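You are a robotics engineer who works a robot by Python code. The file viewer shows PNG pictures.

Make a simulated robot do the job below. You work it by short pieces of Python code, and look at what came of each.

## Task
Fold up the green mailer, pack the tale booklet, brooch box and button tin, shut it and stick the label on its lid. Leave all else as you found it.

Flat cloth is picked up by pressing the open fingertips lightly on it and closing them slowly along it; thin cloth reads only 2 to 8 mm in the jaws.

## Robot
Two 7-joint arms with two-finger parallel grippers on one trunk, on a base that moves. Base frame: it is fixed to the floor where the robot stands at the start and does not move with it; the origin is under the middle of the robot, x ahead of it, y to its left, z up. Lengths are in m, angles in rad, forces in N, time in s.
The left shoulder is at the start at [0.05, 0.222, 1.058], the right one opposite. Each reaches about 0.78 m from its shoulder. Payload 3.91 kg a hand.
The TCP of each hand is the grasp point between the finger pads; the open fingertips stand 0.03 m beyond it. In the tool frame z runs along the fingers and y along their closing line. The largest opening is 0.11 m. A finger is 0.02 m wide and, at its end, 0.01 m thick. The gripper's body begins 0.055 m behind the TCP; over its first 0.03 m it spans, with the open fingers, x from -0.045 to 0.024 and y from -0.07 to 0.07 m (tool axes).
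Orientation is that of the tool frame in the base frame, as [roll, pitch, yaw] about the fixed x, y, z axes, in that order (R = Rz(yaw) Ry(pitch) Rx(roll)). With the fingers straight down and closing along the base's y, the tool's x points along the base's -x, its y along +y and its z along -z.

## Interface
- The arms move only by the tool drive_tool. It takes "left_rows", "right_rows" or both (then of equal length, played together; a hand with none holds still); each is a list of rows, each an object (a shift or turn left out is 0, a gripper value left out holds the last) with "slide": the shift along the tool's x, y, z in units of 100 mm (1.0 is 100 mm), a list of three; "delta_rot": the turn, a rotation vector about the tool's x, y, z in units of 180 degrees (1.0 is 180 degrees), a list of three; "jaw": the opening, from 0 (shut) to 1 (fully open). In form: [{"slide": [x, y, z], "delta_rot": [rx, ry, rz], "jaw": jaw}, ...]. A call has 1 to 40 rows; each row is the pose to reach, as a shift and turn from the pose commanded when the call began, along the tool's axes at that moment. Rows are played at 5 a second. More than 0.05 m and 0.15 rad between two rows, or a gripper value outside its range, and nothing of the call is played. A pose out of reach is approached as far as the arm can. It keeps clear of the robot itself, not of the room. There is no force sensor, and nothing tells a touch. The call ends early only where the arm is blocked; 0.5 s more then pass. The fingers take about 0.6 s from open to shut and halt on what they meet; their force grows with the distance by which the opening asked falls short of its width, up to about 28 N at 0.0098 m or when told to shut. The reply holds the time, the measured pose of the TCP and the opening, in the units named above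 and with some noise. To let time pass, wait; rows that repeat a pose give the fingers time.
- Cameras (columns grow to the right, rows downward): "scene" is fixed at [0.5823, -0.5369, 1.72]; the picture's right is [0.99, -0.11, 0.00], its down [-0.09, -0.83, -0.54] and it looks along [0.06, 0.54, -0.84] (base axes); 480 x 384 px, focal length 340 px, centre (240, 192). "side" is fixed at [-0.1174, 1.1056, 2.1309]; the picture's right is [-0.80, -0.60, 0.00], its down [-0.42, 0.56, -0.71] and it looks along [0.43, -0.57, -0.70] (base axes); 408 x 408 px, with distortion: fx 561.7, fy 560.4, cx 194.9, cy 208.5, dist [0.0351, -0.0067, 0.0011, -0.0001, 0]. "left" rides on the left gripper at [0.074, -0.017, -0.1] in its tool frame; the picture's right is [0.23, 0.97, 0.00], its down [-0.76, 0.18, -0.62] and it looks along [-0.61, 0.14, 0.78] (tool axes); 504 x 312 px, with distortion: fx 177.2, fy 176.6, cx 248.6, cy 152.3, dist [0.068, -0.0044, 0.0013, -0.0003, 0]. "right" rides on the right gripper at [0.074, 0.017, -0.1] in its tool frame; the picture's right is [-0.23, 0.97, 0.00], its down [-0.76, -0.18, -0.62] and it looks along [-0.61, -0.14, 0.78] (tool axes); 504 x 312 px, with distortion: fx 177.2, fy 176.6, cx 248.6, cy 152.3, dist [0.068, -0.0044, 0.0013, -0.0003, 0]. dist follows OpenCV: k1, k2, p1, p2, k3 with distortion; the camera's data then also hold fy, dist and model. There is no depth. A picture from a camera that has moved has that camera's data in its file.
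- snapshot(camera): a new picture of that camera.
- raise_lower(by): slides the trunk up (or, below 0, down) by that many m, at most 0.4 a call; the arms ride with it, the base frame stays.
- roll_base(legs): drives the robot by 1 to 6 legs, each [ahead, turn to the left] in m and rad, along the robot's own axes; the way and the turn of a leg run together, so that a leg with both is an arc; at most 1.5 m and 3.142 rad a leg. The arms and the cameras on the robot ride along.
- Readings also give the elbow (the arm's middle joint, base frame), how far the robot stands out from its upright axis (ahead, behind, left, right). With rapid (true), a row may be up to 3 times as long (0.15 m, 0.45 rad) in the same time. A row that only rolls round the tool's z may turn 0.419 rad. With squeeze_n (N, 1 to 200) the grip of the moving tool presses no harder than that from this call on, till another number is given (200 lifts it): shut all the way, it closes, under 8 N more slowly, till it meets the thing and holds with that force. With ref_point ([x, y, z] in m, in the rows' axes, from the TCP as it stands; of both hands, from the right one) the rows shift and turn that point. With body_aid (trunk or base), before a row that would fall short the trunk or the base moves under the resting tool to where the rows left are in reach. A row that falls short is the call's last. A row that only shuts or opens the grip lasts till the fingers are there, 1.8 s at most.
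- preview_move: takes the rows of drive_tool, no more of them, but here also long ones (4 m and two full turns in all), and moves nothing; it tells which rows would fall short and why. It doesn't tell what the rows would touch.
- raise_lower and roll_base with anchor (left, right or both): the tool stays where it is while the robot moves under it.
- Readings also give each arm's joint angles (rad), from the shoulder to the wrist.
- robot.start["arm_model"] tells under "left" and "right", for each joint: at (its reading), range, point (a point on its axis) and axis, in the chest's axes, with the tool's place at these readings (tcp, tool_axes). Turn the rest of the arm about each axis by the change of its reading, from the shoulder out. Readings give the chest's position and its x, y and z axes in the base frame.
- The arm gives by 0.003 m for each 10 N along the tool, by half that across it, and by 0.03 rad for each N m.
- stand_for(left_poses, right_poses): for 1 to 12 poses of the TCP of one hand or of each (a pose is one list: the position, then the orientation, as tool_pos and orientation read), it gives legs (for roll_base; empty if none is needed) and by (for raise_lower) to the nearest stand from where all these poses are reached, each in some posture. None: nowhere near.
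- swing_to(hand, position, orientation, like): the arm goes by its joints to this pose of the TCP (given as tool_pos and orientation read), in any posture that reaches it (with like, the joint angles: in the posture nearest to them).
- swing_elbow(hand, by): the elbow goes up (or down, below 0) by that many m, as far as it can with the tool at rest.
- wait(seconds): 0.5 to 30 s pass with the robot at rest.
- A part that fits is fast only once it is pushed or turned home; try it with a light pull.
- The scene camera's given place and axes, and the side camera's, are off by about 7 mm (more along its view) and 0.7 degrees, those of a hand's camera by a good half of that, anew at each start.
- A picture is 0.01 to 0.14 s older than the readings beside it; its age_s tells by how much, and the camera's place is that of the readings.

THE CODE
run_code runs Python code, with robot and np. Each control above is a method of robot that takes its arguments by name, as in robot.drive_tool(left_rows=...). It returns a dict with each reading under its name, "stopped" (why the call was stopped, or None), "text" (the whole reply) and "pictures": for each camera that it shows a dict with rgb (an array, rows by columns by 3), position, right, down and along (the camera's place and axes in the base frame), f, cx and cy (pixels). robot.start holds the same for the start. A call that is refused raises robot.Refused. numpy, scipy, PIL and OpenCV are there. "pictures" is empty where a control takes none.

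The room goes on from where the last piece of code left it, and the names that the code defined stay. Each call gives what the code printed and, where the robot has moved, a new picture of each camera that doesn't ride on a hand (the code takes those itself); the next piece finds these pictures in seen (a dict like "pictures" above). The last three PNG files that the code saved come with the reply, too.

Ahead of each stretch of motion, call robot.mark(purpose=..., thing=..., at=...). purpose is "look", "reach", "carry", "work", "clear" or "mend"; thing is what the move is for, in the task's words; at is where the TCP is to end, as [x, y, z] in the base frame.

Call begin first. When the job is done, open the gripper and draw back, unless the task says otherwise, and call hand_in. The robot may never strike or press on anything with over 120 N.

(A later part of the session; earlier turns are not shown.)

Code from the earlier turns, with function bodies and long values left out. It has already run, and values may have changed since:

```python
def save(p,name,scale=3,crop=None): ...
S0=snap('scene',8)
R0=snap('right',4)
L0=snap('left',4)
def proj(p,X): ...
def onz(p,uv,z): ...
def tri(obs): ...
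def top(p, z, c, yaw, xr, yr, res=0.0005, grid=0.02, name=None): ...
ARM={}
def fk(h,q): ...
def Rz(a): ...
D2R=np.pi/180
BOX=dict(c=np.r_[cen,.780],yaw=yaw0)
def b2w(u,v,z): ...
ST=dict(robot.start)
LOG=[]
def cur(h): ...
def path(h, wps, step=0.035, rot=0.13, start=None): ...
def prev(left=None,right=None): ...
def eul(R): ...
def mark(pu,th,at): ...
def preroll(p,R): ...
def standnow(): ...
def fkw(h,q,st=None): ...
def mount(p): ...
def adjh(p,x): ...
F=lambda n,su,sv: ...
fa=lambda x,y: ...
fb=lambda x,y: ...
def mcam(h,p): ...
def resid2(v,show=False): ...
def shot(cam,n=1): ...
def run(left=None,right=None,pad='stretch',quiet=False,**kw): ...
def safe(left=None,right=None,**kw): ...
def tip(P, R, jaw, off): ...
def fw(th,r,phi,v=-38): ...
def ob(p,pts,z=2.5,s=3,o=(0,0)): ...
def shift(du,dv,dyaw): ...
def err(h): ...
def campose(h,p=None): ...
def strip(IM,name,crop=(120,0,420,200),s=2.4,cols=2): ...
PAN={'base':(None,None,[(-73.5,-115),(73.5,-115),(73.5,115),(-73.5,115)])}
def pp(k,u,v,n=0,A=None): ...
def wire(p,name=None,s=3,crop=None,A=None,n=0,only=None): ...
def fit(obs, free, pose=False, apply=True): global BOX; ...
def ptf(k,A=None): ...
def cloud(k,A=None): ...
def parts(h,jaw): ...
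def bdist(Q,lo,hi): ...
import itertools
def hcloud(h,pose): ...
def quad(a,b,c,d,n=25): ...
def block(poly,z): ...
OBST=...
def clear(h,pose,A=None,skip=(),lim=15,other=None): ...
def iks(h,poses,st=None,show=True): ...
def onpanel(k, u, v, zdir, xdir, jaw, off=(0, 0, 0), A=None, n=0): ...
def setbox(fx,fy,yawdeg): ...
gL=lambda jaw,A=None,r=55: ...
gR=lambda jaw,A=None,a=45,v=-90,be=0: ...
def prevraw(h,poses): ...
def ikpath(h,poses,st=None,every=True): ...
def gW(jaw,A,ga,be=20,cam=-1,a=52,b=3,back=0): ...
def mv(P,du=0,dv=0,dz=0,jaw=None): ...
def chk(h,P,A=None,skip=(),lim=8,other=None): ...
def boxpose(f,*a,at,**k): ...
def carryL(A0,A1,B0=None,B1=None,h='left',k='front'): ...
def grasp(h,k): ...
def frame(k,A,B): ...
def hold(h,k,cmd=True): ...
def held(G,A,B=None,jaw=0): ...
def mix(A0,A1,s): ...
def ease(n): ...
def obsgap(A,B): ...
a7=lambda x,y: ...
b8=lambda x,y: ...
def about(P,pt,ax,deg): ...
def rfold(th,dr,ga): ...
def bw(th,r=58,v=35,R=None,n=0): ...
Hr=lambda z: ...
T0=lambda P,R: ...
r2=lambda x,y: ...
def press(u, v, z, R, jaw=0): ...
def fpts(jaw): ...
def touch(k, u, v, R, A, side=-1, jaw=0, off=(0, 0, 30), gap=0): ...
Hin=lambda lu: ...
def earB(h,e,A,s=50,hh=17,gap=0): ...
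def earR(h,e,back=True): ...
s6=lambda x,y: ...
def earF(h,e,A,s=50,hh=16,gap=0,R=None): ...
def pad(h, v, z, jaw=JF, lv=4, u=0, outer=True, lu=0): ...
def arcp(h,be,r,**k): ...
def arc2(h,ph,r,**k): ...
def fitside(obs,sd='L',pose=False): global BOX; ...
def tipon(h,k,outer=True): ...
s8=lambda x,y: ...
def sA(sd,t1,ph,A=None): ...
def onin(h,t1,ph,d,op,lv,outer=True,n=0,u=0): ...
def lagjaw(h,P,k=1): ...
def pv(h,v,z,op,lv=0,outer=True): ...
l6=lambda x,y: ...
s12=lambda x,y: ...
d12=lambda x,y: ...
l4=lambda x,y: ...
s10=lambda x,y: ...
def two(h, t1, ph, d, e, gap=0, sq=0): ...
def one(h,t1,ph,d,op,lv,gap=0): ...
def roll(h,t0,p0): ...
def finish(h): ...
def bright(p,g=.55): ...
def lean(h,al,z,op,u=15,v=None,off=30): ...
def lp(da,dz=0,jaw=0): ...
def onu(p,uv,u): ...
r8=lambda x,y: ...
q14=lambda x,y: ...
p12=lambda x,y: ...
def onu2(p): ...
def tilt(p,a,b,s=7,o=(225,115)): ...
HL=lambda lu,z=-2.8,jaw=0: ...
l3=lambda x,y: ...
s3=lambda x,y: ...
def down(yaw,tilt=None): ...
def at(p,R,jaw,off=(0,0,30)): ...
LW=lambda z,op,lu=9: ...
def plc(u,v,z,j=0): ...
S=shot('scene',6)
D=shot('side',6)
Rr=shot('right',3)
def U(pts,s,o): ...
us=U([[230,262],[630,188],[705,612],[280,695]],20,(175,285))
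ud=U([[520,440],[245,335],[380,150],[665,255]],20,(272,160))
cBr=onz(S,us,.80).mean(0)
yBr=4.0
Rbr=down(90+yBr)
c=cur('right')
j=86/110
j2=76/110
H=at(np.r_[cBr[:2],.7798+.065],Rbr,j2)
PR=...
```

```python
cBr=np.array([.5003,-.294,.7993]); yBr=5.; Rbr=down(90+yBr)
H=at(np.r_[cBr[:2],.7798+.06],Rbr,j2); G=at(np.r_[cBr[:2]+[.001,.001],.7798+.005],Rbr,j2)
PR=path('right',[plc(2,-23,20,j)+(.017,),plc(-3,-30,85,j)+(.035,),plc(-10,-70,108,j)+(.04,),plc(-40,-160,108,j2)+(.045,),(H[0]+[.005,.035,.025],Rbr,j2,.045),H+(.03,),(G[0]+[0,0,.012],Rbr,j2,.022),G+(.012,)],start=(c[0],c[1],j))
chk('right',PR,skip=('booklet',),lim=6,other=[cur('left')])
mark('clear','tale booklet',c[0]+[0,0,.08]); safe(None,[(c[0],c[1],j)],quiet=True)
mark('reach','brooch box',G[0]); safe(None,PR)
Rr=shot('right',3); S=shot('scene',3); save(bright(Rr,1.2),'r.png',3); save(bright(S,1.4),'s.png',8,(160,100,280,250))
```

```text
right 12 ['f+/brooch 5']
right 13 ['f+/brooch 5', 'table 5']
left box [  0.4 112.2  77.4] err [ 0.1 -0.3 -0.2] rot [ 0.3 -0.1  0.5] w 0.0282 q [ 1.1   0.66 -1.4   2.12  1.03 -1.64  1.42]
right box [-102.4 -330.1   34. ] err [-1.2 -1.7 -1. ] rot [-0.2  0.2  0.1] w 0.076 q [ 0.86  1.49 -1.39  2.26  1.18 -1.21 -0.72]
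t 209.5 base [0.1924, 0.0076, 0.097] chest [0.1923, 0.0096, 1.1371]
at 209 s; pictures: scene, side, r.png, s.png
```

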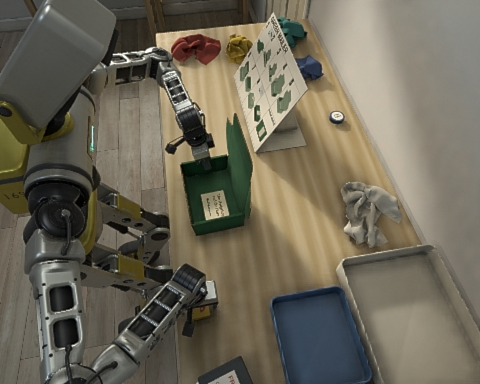

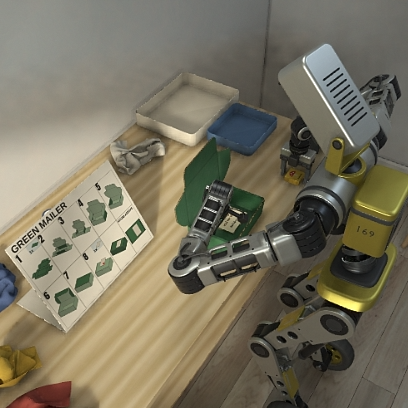

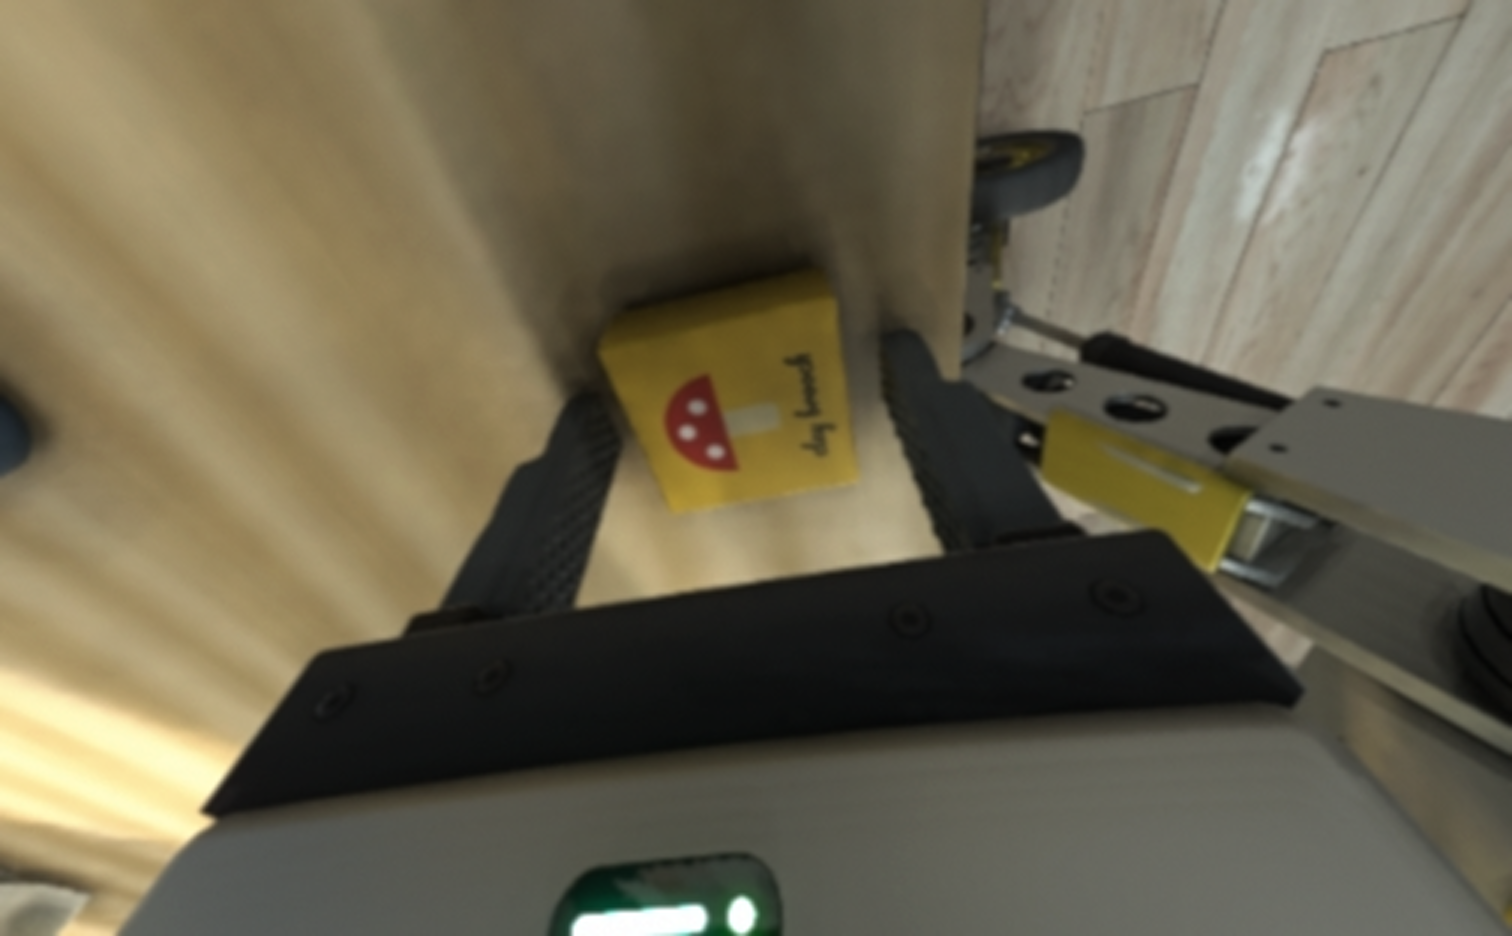

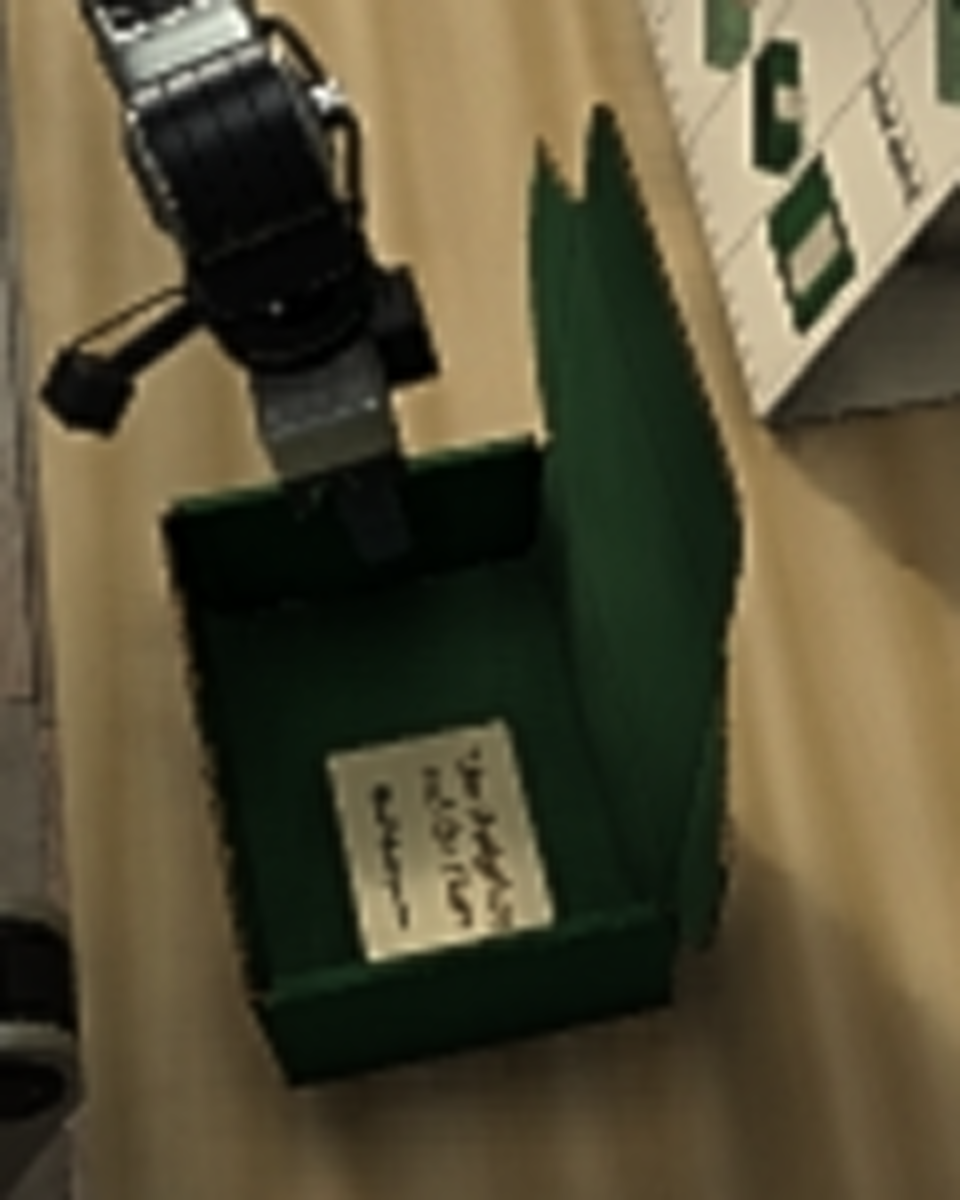

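```python
c=cur('right'); safe(None,[(c[0],c[1],0.0)],squeeze_n=12)
assert .048<ST['right_grip_width']<.06
c=cur('right')
PR=path('right',[(c[0]+[0,.002,.018],c[1],0,.018),(c[0]+[.008,.025,.075],c[1],0,.035),plc(-35,-175,110)+(.042,),plc(-4,-80,108)+(.04,),plc(0,-46,88)+(.035,),plc(2,-40,50)+(.03,),plc(3,-40,24)+(.018,),plc(3,-40,14.4)+(.007,)])
chk('right',[(x[0],x[1],55/110) for x in PR],skip=('booklet','brooch'),lim=10,other=[cur('left')])
mark('carry','brooch box',PR[-1][0]); safe(None,PR)
Rr=shot('right',3); Ll=shot('left',3); save(bright(Rr,1.8),'r.png',3); save(bright(Ll,2),'l.png',3)
```

```text
left box [  0.4 112.3  77.4] err [ 0.1 -0.2 -0.2] rot [ 0.3 -0.1  0.5] w 0.0282 q [ 1.1   0.66 -1.4   2.12  1.03 -1.64  1.42]
right box [-102.7 -329.1   34. ] err [-1.5 -0.7 -1. ] rot [-0.2  0.2  0.1] w 0.055 q [ 0.86  1.49 -1.39  2.26  1.18 -1.22 -0.72]
t 210.9 base [0.1924, 0.0076, 0.097] chest [0.1923, 0.0096, 1.1371]
right 12 ['body/lid 9']
right 13 ['body/lid 9']
left box [  0.2 112.2  77.5] err [-0.1 -0.3 -0.1] rot [ 0.3 -0.1  0.5] w 0.0282 q [ 1.09  0.66 -1.4   2.11  1.03 -1.64  1.42]
right box [  3.4 -40.2  46. ] err [ 0.4 -0.2  1.6] rot [-0.1  0.3 -0. ] w 0.0551 q [ 1.12  0.4  -1.46  1.81  1.15 -1.6  -0.21]
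t 214.1 base [0.1924, 0.0076, 0.097] chest [0.1915, 0.0073, 1.1389]
at 214 s; pictures: scene, side, r.png, l.png
```

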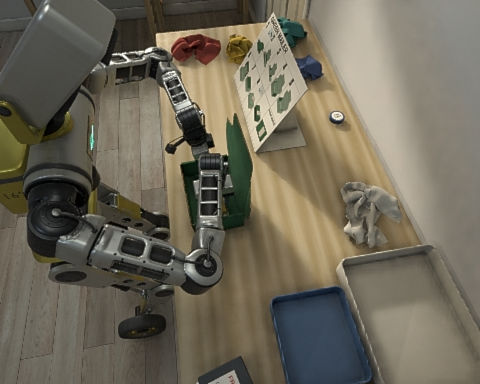

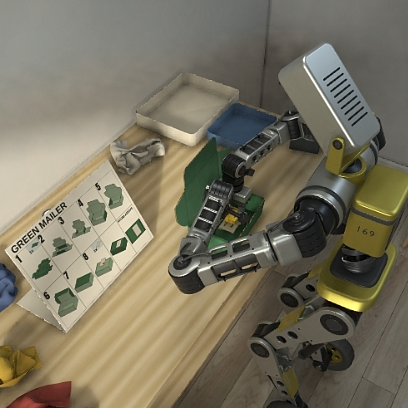

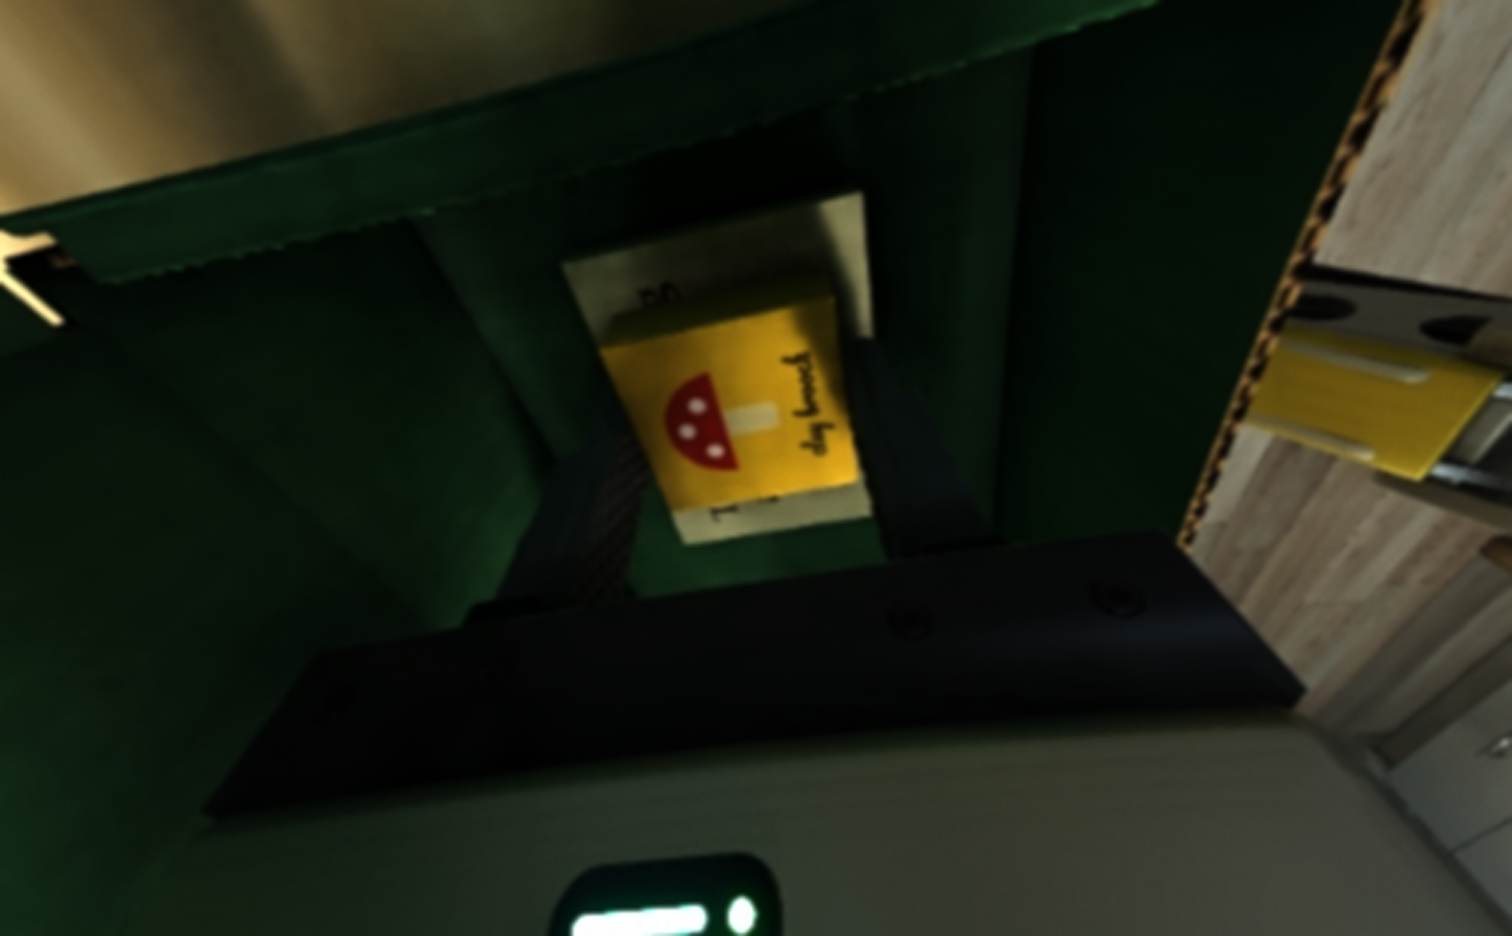

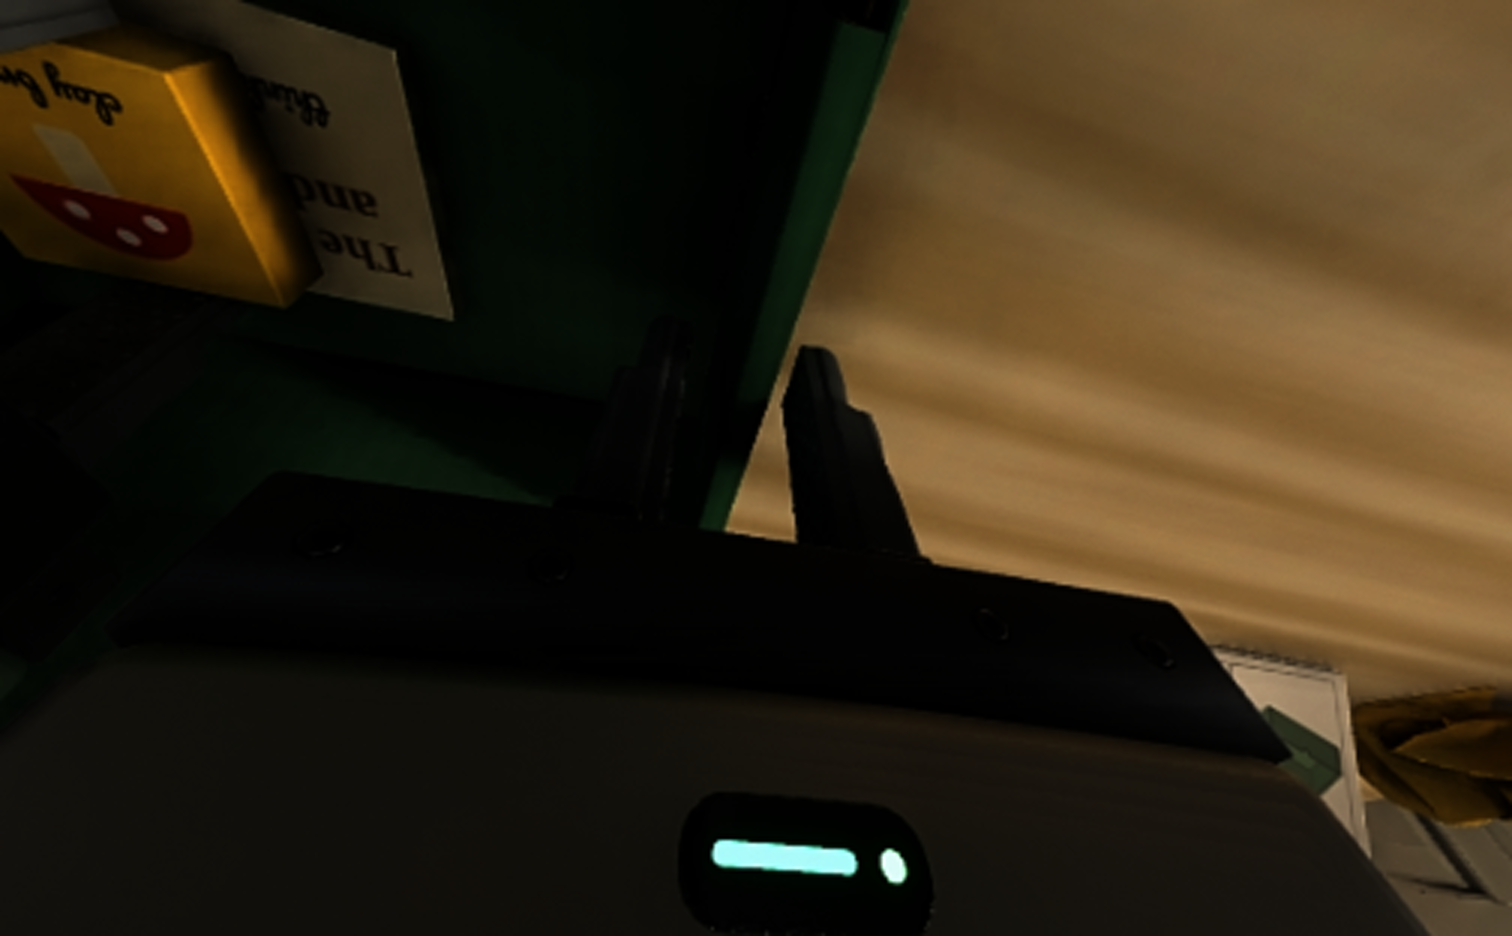

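```python
print({k:(ST[k] if len(str(ST[k]))<200 else '...') for k in ST if k!='text'})
print(ARM['right'] if len(str(ARM['right']))<3000 else type(ARM['right']))
for k,v_ in OBST.items(): print(k,v_.shape,v_.min(0).round(3),v_.max(0).round(3))
```

```text
{'stopped': None, 'clock': 214.1, 'left_tool_pos': [0.5468, 0.1568, 0.8573], 'left_orientation': [3.136, 0.158, -3.009], 'left_grip_width': 0.0282, 'left_joint angles': [1.094, 0.665, -1.396, 2.114, 1.028, -1.635, 1.422], 'left_elbow': [0.4238, 0.4257, 1.0281], 'right_tool_pos': [0.569, 0.006, 0.8258], 'right_orientation': [3.137, -0.002, -1.446], 'right_grip_width': 0.0551, 'right_joint angles': [1.115, 0.396, -1.464, 1.812, 1.15, -1.599, -0.209], 'right_elbow': [0.5264, -0.2793, 1.0181], 'trunk travel left (down, up)': [-0.381, 0.102], 'robot x, y, heading': [0.1924, 0.0076, 0.097], 'stands out': [0.431, 0.293, 0.453, 0.375], 'chest position': [0.1915, 0.0073, 1.1389], 'chest axes': [[0.9952, 0.0979, 0.0004], [-0.0979, 0.9952, 0.0001], [-0.0004, -0.0001, 1.0]], 'pictures': '...', 'arm_model': '...', 'right hand out of reach, approached as far as the arm can': 'row 1', "left joints allow a turn about the tool's z of": [4.712, -1.92], "right joints allow a turn about the tool's z of": [3.491, -2.793]}
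{'at': array([-0.0714,  1.8663,  0.1618,  2.2176,  1.859 , -1.4619,  0.6646]), 'pt': array([[ 0.05  , -0.1578,  0.    ],
       [ 0.05  , -0.2222,  0.    ],
       [ 0.0519, -0.3077,  0.0259],
       [ 0.0761, -0.506 ,  0.0881],
       [ 0.1605, -0.4641,  0.0837],
       [ 0.3136, -0.3439,  0.0625],
       [ 0.3136, -0.3439,  0.0075]]), 'ax': array([[ 0.    , -1.    ,  0.    ],
       [-0.9975,  0.    ,  0.0712],
       [ 0.0207, -0.9567,  0.2904],
       [-0.0934,  0.2874,  0.9533],
       [ 0.7818,  0.614 , -0.1085],
       [ 0.6176, -0.7865, -0.0005],
       [-0.0001,  0.0005, -1.    ]]), 'tcp': array([ 0.3136, -0.3438, -0.1275]), 'R': array([[-1.    , -0.001 , -0.0001],
       [-0.001 ,  1.    ,  0.0005],
       [ 0.0001,  0.0005, -1.    ]]), 'rng': array([[-1.1519,  2.9671],
       [-0.4014,  2.5656],
       [-2.5656,  2.5656],
       [ 0.0349,  2.5133],
       [-2.8623,  2.8623],
       [-2.0071,  2.0071],
       [-3.002 ,  3.002 ]])}
card (2225, 3) [0.683 0.22  0.783] [0.889 0.646 1.043]
blue (720, 3) [ 0.688 -0.525  0.78 ] [ 0.897 -0.286  0.828]
white (720, 3) [ 0.898 -0.58   0.78 ] [ 1.19  -0.19   0.837]
holder (720, 3) [ 0.44 -0.55  0.78] [ 0.598 -0.436  0.868]
brooch (720, 3) [ 0.467 -0.325  0.78 ] [ 0.53  -0.257  0.803]
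booklet (720, 3) [ 0.58  -0.415  0.78 ] [ 0.678 -0.293  0.79 ]
at 214 s; pictures: none, as the robot has not moved
```

```python
S=shot('scene',8); D=shot('side',8)
save(S,'s.png',10,(240,40,370,170)); save(D,'d.png',16,(25,190,85,235))
top(S,.7798,(0,0),0,(.42,1.2),(-.35,.75),res=.001,grid=.05,name='t.png');
```

```text
at 214 s; pictures: s.png, d.png, t.png
```

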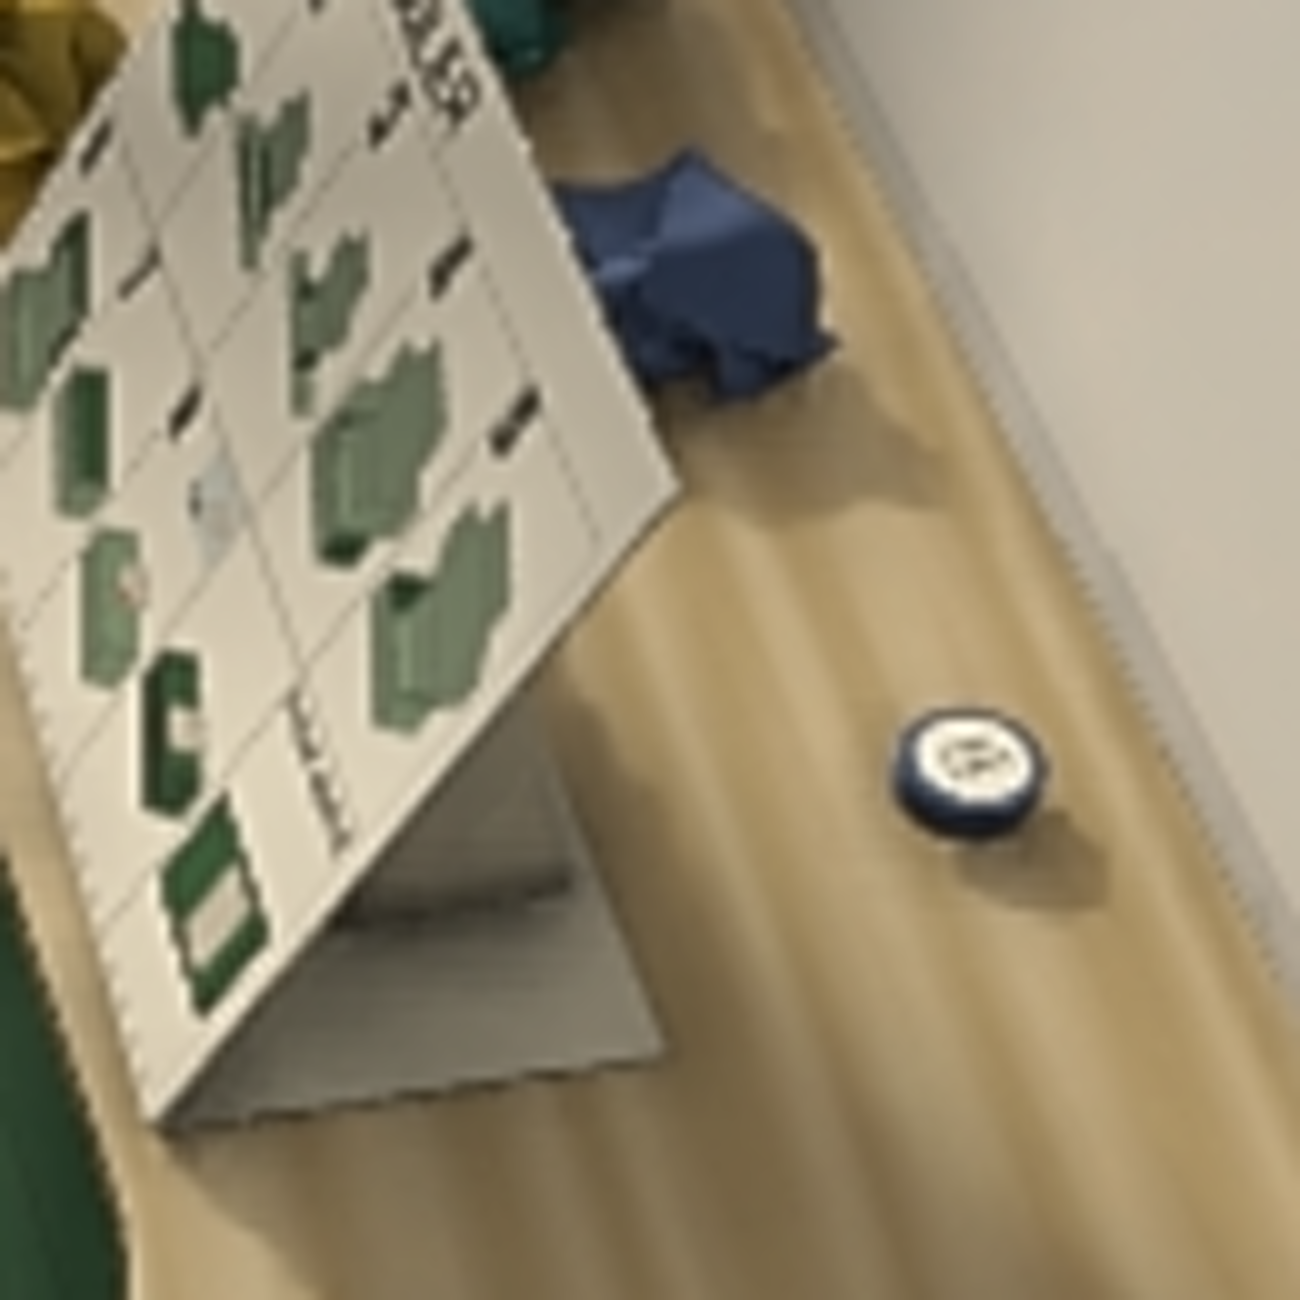

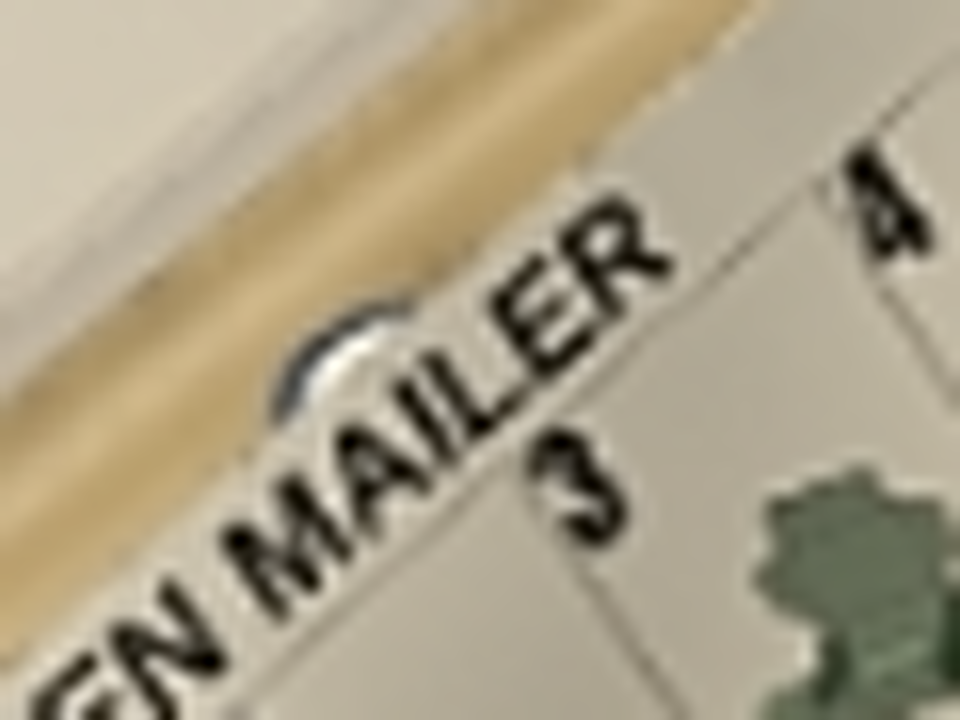

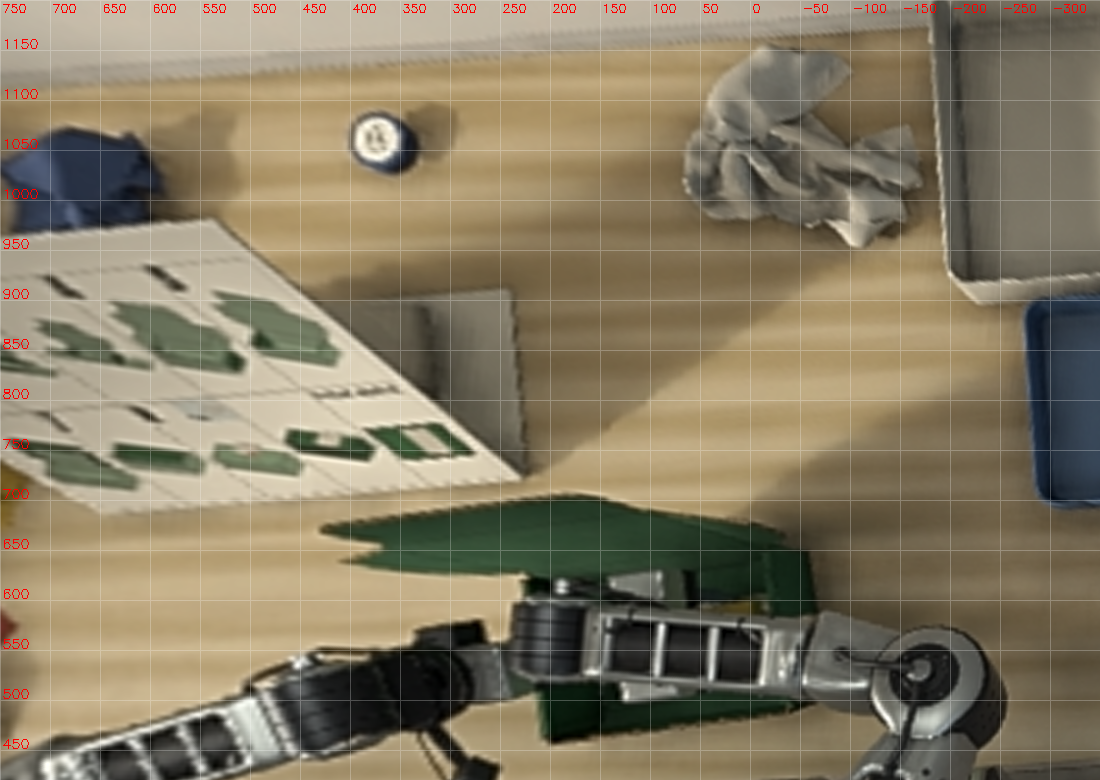

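```python
from scipy.spatial import cKDTree
ut=U([[970,760]],10,(240,40)); print(onz(S,ut,.80),onz(S,ut,.804))
print(onz(S,U([[893,775],[1047,768]],10,(240,40)),.80))
print(onz(S,U([[152,1128],[663,1055],[575,880],[335,925]],10,(240,40)),.782))
D0=D; print(tri([(S,U([[680,488]],10,(240,40))[0]),(D,U([[327,480]],3,(0,0))[0])]), tri([(S,U([[152,1128]],10,(240,40))[0]),(D,U([[462,712]],3,(0,0))[0])]))
def Rap(az,pit,roll=0):
    # fingers point along azimuth az, pitched down by pit; camera on top
    z=np.array([np.cos(az*D2R)*np.cos(pit*D2R),np.sin(az*D2R)*np.cos(pit*D2R),-np.sin(pit*D2R)]); y=np.array([np.sin(az*D2R),-np.cos(az*D2R),0]); x=np.cross(y,z)
    return np.c_[x,y,z]@Rz(roll*D2R)
print(Rap(60,38).round(2))
m=ARM['right']; print([round(np.linalg.norm(m['pt'][i+1]-m['pt'][i]),3) for i in range(6)])
def sw(q):
    t,R,P,A=fk('right',q); return np.linalg.norm(P[5]-P[1])
print([(a,round(sw([0,0,0,a,0,0,0]),4)) for a in(.035,.1,.2,.3,.4,.5,.6,.8)])
t,R,P,A=fk('right',[0,0,0,.035,0,0,0]); print(P.round(3),t.round(3),R.round(2),A.round(2))
```

```text
[[1.0493 0.3537 0.8   ]] [[1.0473 0.3499 0.804 ]]
[[1.0185 0.3491 0.8   ]
 [1.0771 0.3466 0.8   ]]
[[0.7218 0.224  0.782 ]
 [0.9096 0.2381 0.782 ]
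 [0.8949 0.3256 0.782 ]
 [0.8019 0.3128 0.782 ]]
(array([0.8679, 0.235 , 1.0429]), [array([-0.7,  0.5]), array([-0.7, -0.5])]) (array([0.7208, 0.2231, 0.7823]), [array([-0.2,  0.2]), array([-0.3, -0.1])])
[[ 0.31  0.87  0.39]
 [ 0.53 -0.5   0.68]
 [ 0.79  0.   -0.62]]
[np.float64(0.064), np.float64(0.089), np.float64(0.209), np.float64(0.094), np.float64(0.196), np.float64(0.055)]
[(0.035, np.float64(0.5862)), (0.1, np.float64(0.5869)), (0.2, np.float64(0.5867)), (0.3, np.float64(0.585)), (0.4, np.float64(0.5819)), (0.5, np.float64(0.5773)), (0.6, np.float64(0.5713)), (0.8, np.float64(0.555))]
[[ 0.05  -0.158  0.   ]
 [ 0.05  -0.222  0.   ]
 [ 0.05  -0.222 -0.089]
 [ 0.07  -0.222 -0.298]
 [ 0.053 -0.222 -0.39 ]
 [ 0.06  -0.222 -0.586]
 [ 0.062 -0.222 -0.641]] [ 0.067 -0.222 -0.776] [[-1.    0.    0.04]
 [ 0.    1.   -0.  ]
 [-0.04 -0.   -1.  ]] [[ 0.   -1.    0.  ]
 [-1.    0.   -0.  ]
 [ 0.    0.   -1.  ]
 [ 0.   -1.   -0.  ]
 [ 0.04  0.   -1.  ]
 [ 0.   -1.    0.  ]
 [ 0.04 -0.   -1.  ]]
at 214 s; pictures: none, as the robot has not moved
```

```python
cT=np.array([1.049,.353,.7798+.0135])
def segpts(a,b,n): return np.linspace(a,b,n)
e0=np.array([.7208,.2231,.782]); e1=np.array([.8679,.235,1.043]); cl=np.array([-.033,.42,0])
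CARD=np.vstack([segpts(e0,e1,70)+cl*s for s in np.r_[0,.01,.03,np.linspace(.06,1,25)]])
BASEP=np.vstack([segpts(e0,np.array([.9096,.2381,.784]),30)+cl*s for s in np.linspace(0,1,25)])
STRUT=np.vstack([segpts(np.array([.8949,.3256,.784]),e0+(e1-e0)*.85+cl*.21,40)+cl*s for s in np.linspace(0,.55,14)])
OBST['card']=np.vstack([CARD,BASEP,STRUT])
OBST['cloth']=np.array(list(itertools.product(np.linspace(.955,1.15,10),np.linspace(-.17,.05,12),[.80,.83])))
for k in('brooch','booklet'): OBST.pop(k,None)
TC=cKDTree(OBST['card'])
def boxtree(A=None): return cKDTree(np.vstack([cloud(k,A) for k in PAN]))
def armpts(h,q,st):
    t,R,P=fkw(h,q,st); L=[(P[1],P[2],.06),(P[2],P[3],.048),(P[3],P[4],.052),(P[4],P[5],.04),(P[5],P[5],.048)]
    X=[];r=[]
    for a,b,rr in L: X.append(segpts(a,b,12)); r+= [rr]*12
    return np.vstack(X),np.array(r)
def armgap(h,q,st,T):
    X,r=armpts(h,q,st); return (T.query(X)[0]-r).min()*1000
B0=dict(BOX); print(B0)
BOX['c']=np.array([.578,-.16,.7798]); BOX['yaw']=4*D2R; TB=boxtree(); BOX.update(B0)
res=[]
for az in(45,55,65,75):
  for pit in(30,35,40,45):
    R=Rap(az,pit); p=cT-R[:,2]*.0225; Wp=p-R[:,2]*.19
    hg=TC.query(hcloud('right',(p,R,.75)))[0].min()*1000
    for th in(55,62):
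      for sy in(-.06,-.03,0,.03,.06):
        for dz in(-.01,-.05):
          o=Rz(th*D2R)@[.05,-.222,0]; st=(.215,sy-o[1],th*D2R,dz); Sh=np.array([st[0]+o[0],sy,1.058+dz])
          d=np.linalg.norm(Wp-Sh); X=segpts(Sh,Wp,40)
          res.append((az,pit,th,sy,dz,round(d,3),round(TC.query(X)[0].min()*1000-42),round(TB.query(X)[0].min()*1000-50),round(hg)))
ok=[r for r in res if r[5]<=.583 and r[6]>=10]
ok.sort(key=lambda r:(-r[1],-r[6]))
for r in ok[:60]: print(r)
```

```text
{'c': array([0.5606, 0.0455, 0.7798]), 'yaw': np.float64(0.12527069162928767)}
(65, 45, 62, 0.06, -0.05, np.float64(0.577), 17, 58, 71)
(55, 45, 62, 0, -0.05, np.float64(0.58), 16, 28, 60)
(65, 45, 62, 0.06, -0.01, np.float64(0.582), 15, 65, 71)
(65, 40, 62, 0.03, -0.05, np.float64(0.579), 32, 35, 66)
(55, 40, 62, -0.03, -0.05, np.float64(0.583), 28, 8, 57)
(65, 40, 62, 0.06, -0.05, np.float64(0.57), 25, 54, 66)
(65, 40, 55, 0.06, -0.05, np.float64(0.579), 24, 55, 66)
(65, 40, 62, 0.06, -0.01, np.float64(0.577), 24, 60, 66)
(55, 40, 62, 0, -0.05, np.float64(0.571), 23, 25, 57)
(55, 40, 55, 0, -0.05, np.float64(0.579), 22, 27, 57)
(55, 40, 62, 0, -0.01, np.float64(0.578), 21, 33, 57)
(55, 40, 55, 0.03, -0.05, np.float64(0.568), 16, 45, 57)
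(55, 40, 62, 0.03, -0.05, np.float64(0.56), 16, 43, 57)
(55, 40, 55, 0.03, -0.01, np.float64(0.575), 15, 51, 57)
(55, 40, 62, 0.03, -0.01, np.float64(0.567), 15, 50, 57)
(55, 40, 62, 0.06, -0.05, np.float64(0.551), 10, 61, 57)
(65, 35, 62, 0, -0.05, np.float64(0.583), 47, 14, 61)
(65, 35, 55, 0.03, -0.05, np.float64(0.582), 39, 34, 61)
(65, 35, 62, 0.03, -0.05, np.float64(0.573), 39, 32, 61)
(65, 35, 62, 0.03, -0.01, np.float64(0.581), 38, 38, 61)
(55, 35, 62, -0.03, -0.05, np.float64(0.576), 35, 5, 53)
(55, 35, 62, -0.03, -0.01, np.float64(0.583), 33, 12, 53)
(65, 35, 62, 0.06, -0.05, np.float64(0.565), 32, 50, 61)
(65, 35, 55, 0.06, -0.05, np.float64(0.574), 31, 52, 61)
(65, 35, 62, 0.06, -0.01, np.float64(0.573), 31, 55, 61)
(65, 35, 55, 0.06, -0.01, np.float64(0.582), 30, 56, 61)
(55, 35, 62, 0, -0.05, np.float64(0.564), 29, 22, 53)
(55, 35, 55, 0, -0.05, np.float64(0.572), 28, 24, 53)
(55, 35, 62, 0, -0.01, np.float64(0.572), 28, 28, 53)
(55, 35, 55, 0, -0.01, np.float64(0.58), 27, 30, 53)
(55, 35, 62, 0.03, -0.05, np.float64(0.553), 23, 40, 53)
(55, 35, 55, 0.03, -0.05, np.float64(0.562), 22, 42, 53)
(55, 35, 62, 0.03, -0.01, np.float64(0.561), 22, 45, 53)
(55, 35, 55, 0.03, -0.01, np.float64(0.57), 21, 46, 53)
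(45, 35, 62, -0.06, -0.05, np.float64(0.578), 18, -1, 36)
(55, 35, 55, 0.06, -0.05, np.float64(0.553), 16, 60, 53)
(55, 35, 62, 0.06, -0.05, np.float64(0.544), 16, 58, 53)
(55, 35, 55, 0.06, -0.01, np.float64(0.561), 15, 63, 53)
(55, 35, 62, 0.06, -0.01, np.float64(0.552), 15, 62, 53)
(45, 35, 62, -0.03, -0.05, np.float64(0.564), 13, 15, 36)
(45, 35, 55, -0.03, -0.05, np.float64(0.571), 12, 18, 36)
(45, 35, 62, -0.03, -0.01, np.float64(0.572), 12, 21, 36)
(45, 35, 55, -0.03, -0.01, np.float64(0.579), 11, 23, 36)
(65, 30, 62, 0, -0.05, np.float64(0.578), 54, 11, 56)
(55, 30, 62, -0.06, -0.05, np.float64(0.583), 47, -14, 49)
(65, 30, 55, 0.03, -0.05, np.float64(0.578), 46, 31, 56)
(65, 30, 62, 0.03, -0.05, np.float64(0.569), 46, 29, 56)
(65, 30, 62, 0.03, -0.01, np.float64(0.578), 45, 33, 56)
(55, 30, 62, -0.03, -0.05, np.float64(0.57), 41, 3, 49)
(55, 30, 55, -0.03, -0.05, np.float64(0.578), 40, 5, 49)
(55, 30, 62, -0.03, -0.01, np.float64(0.579), 40, 8, 49)
(65, 30, 62, 0.06, -0.05, np.float64(0.562), 39, 47, 56)
(65, 30, 55, 0.06, -0.05, np.float64(0.571), 38, 49, 56)
(65, 30, 62, 0.06, -0.01, np.float64(0.571), 38, 51, 56)
(65, 30, 55, 0.06, -0.01, np.float64(0.579), 37, 52, 56)
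(55, 30, 55, 0, -0.05, np.float64(0.566), 35, 22, 49)
(55, 30, 62, 0, -0.05, np.float64(0.558), 35, 20, 49)
(55, 30, 62, 0, -0.01, np.float64(0.567), 34, 24, 49)
(55, 30, 55, 0, -0.01, np.float64(0.575), 33, 26, 49)
(55, 30, 62, 0.03, -0.05, np.float64(0.548), 29, 38, 49)
at 214 s; pictures: none, as the robot has not moved
```

```python
save(bright(D,1.5),'d.png',6,(170,190,408,408)); save(bright(S,1.5),'s.png',6,(20,150,220,350))
print(robot.start['stands out'], robot.start.get('trunk travel left (down, up)'))
seenv=set()
for l in LOG:
    k=(round(l['chest position'][2],2),round(l['robot x, y, heading'][0],2))
    if k not in seenv: seenv.add(k); print(k,l['stands out'],l['robot x, y, heading'])
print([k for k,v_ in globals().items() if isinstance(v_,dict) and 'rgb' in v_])
```

```text
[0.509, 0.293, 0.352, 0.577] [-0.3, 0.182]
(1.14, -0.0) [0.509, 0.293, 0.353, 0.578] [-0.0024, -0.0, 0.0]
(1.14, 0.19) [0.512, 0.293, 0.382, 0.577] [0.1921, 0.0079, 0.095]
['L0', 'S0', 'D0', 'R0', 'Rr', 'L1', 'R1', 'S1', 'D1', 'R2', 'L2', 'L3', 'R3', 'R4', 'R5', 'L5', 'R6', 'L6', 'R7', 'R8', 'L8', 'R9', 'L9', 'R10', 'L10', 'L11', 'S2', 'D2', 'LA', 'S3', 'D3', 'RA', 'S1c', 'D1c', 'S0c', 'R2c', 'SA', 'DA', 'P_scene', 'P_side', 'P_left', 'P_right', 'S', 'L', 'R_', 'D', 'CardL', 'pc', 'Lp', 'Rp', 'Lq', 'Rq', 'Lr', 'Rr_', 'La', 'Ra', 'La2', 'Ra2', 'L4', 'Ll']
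at 214 s; pictures: d.png, s.png
```

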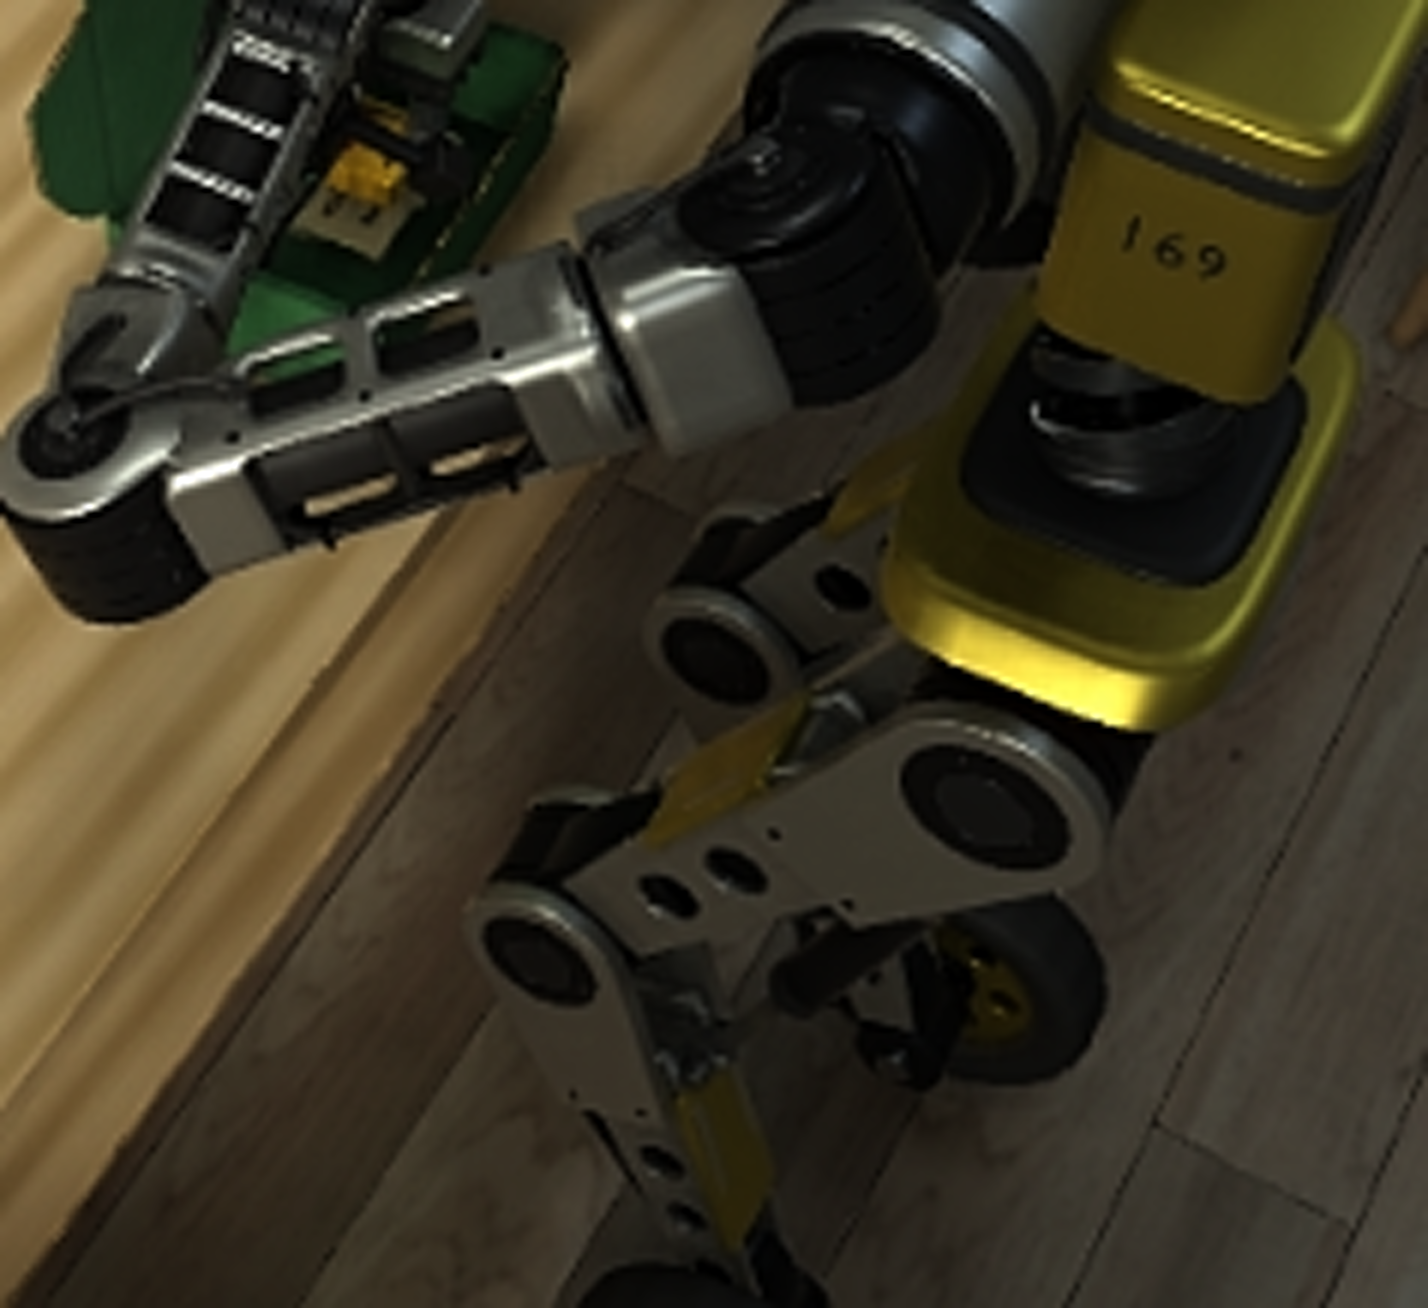

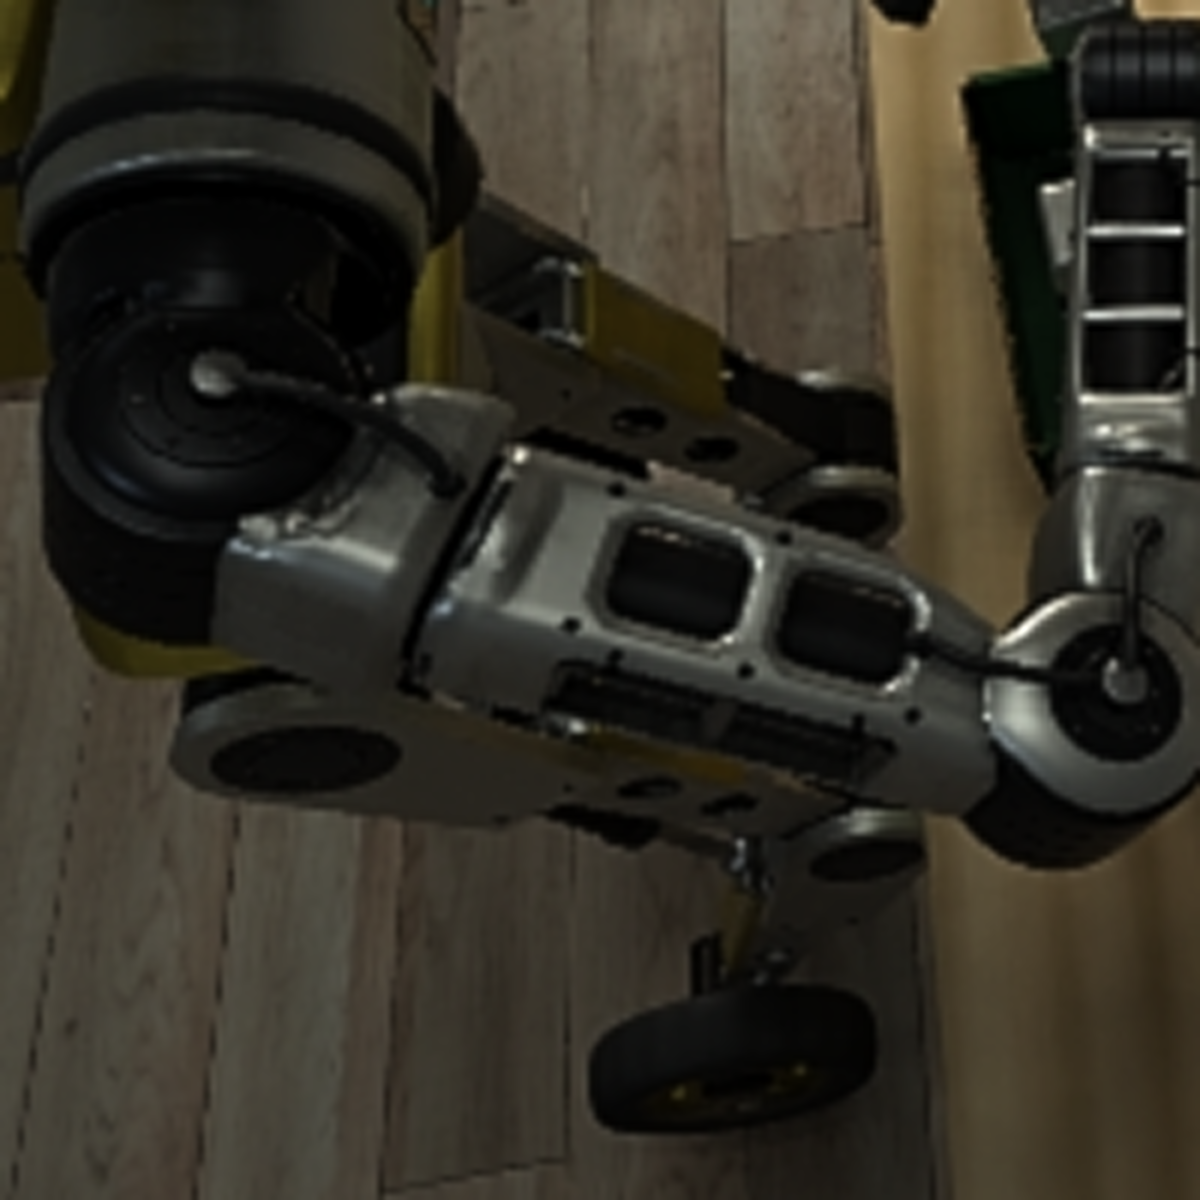

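```python
from scipy.optimize import least_squares
bx,by,bh=ST['robot x, y, heading']
def rb(a,l,z): return np.array([bx,by,0])+Rz(bh)@[a,l,z]
for n,us_,ud_ in(('hip',(305,758),(985,795)),('knee',(867,858),(538,948)),('wheel',(745,1082),(990,995))):
    a=U([us_],6,(20,150))[0]; b=U([ud_],6,(170,190))[0]
    r=least_squares(lambda x:np.r_[proj(S,rb(x[0],-x[1],x[2]))[0]-a,proj(D,rb(x[0],x[1],x[2]))[0]-b],[0,.2,.4]); print(n,r.x.round(3),r.fun.round(1))
save(bright(L0,1.6),'l.png',3); save(bright(R0,1.6),'r.png',3); save(bright(S0,1.3),'s.png',3)
print(L0['position'],R0['position'])
```

```text
hip [-0.066  0.167  0.781] [-0.2 -0.4 -0.3  0.3]
knee [0.14  0.164 0.462] [-0.1 -0.1 -0.1  0.1]
wheel [-0.032  0.147  0.421] [-24.  -29.4 -27.2  19.1]
[0.3906 0.0264 1.1245] [ 0.2407 -0.3261  1.0292]
at 214 s; pictures: l.png, r.png, s.png
```

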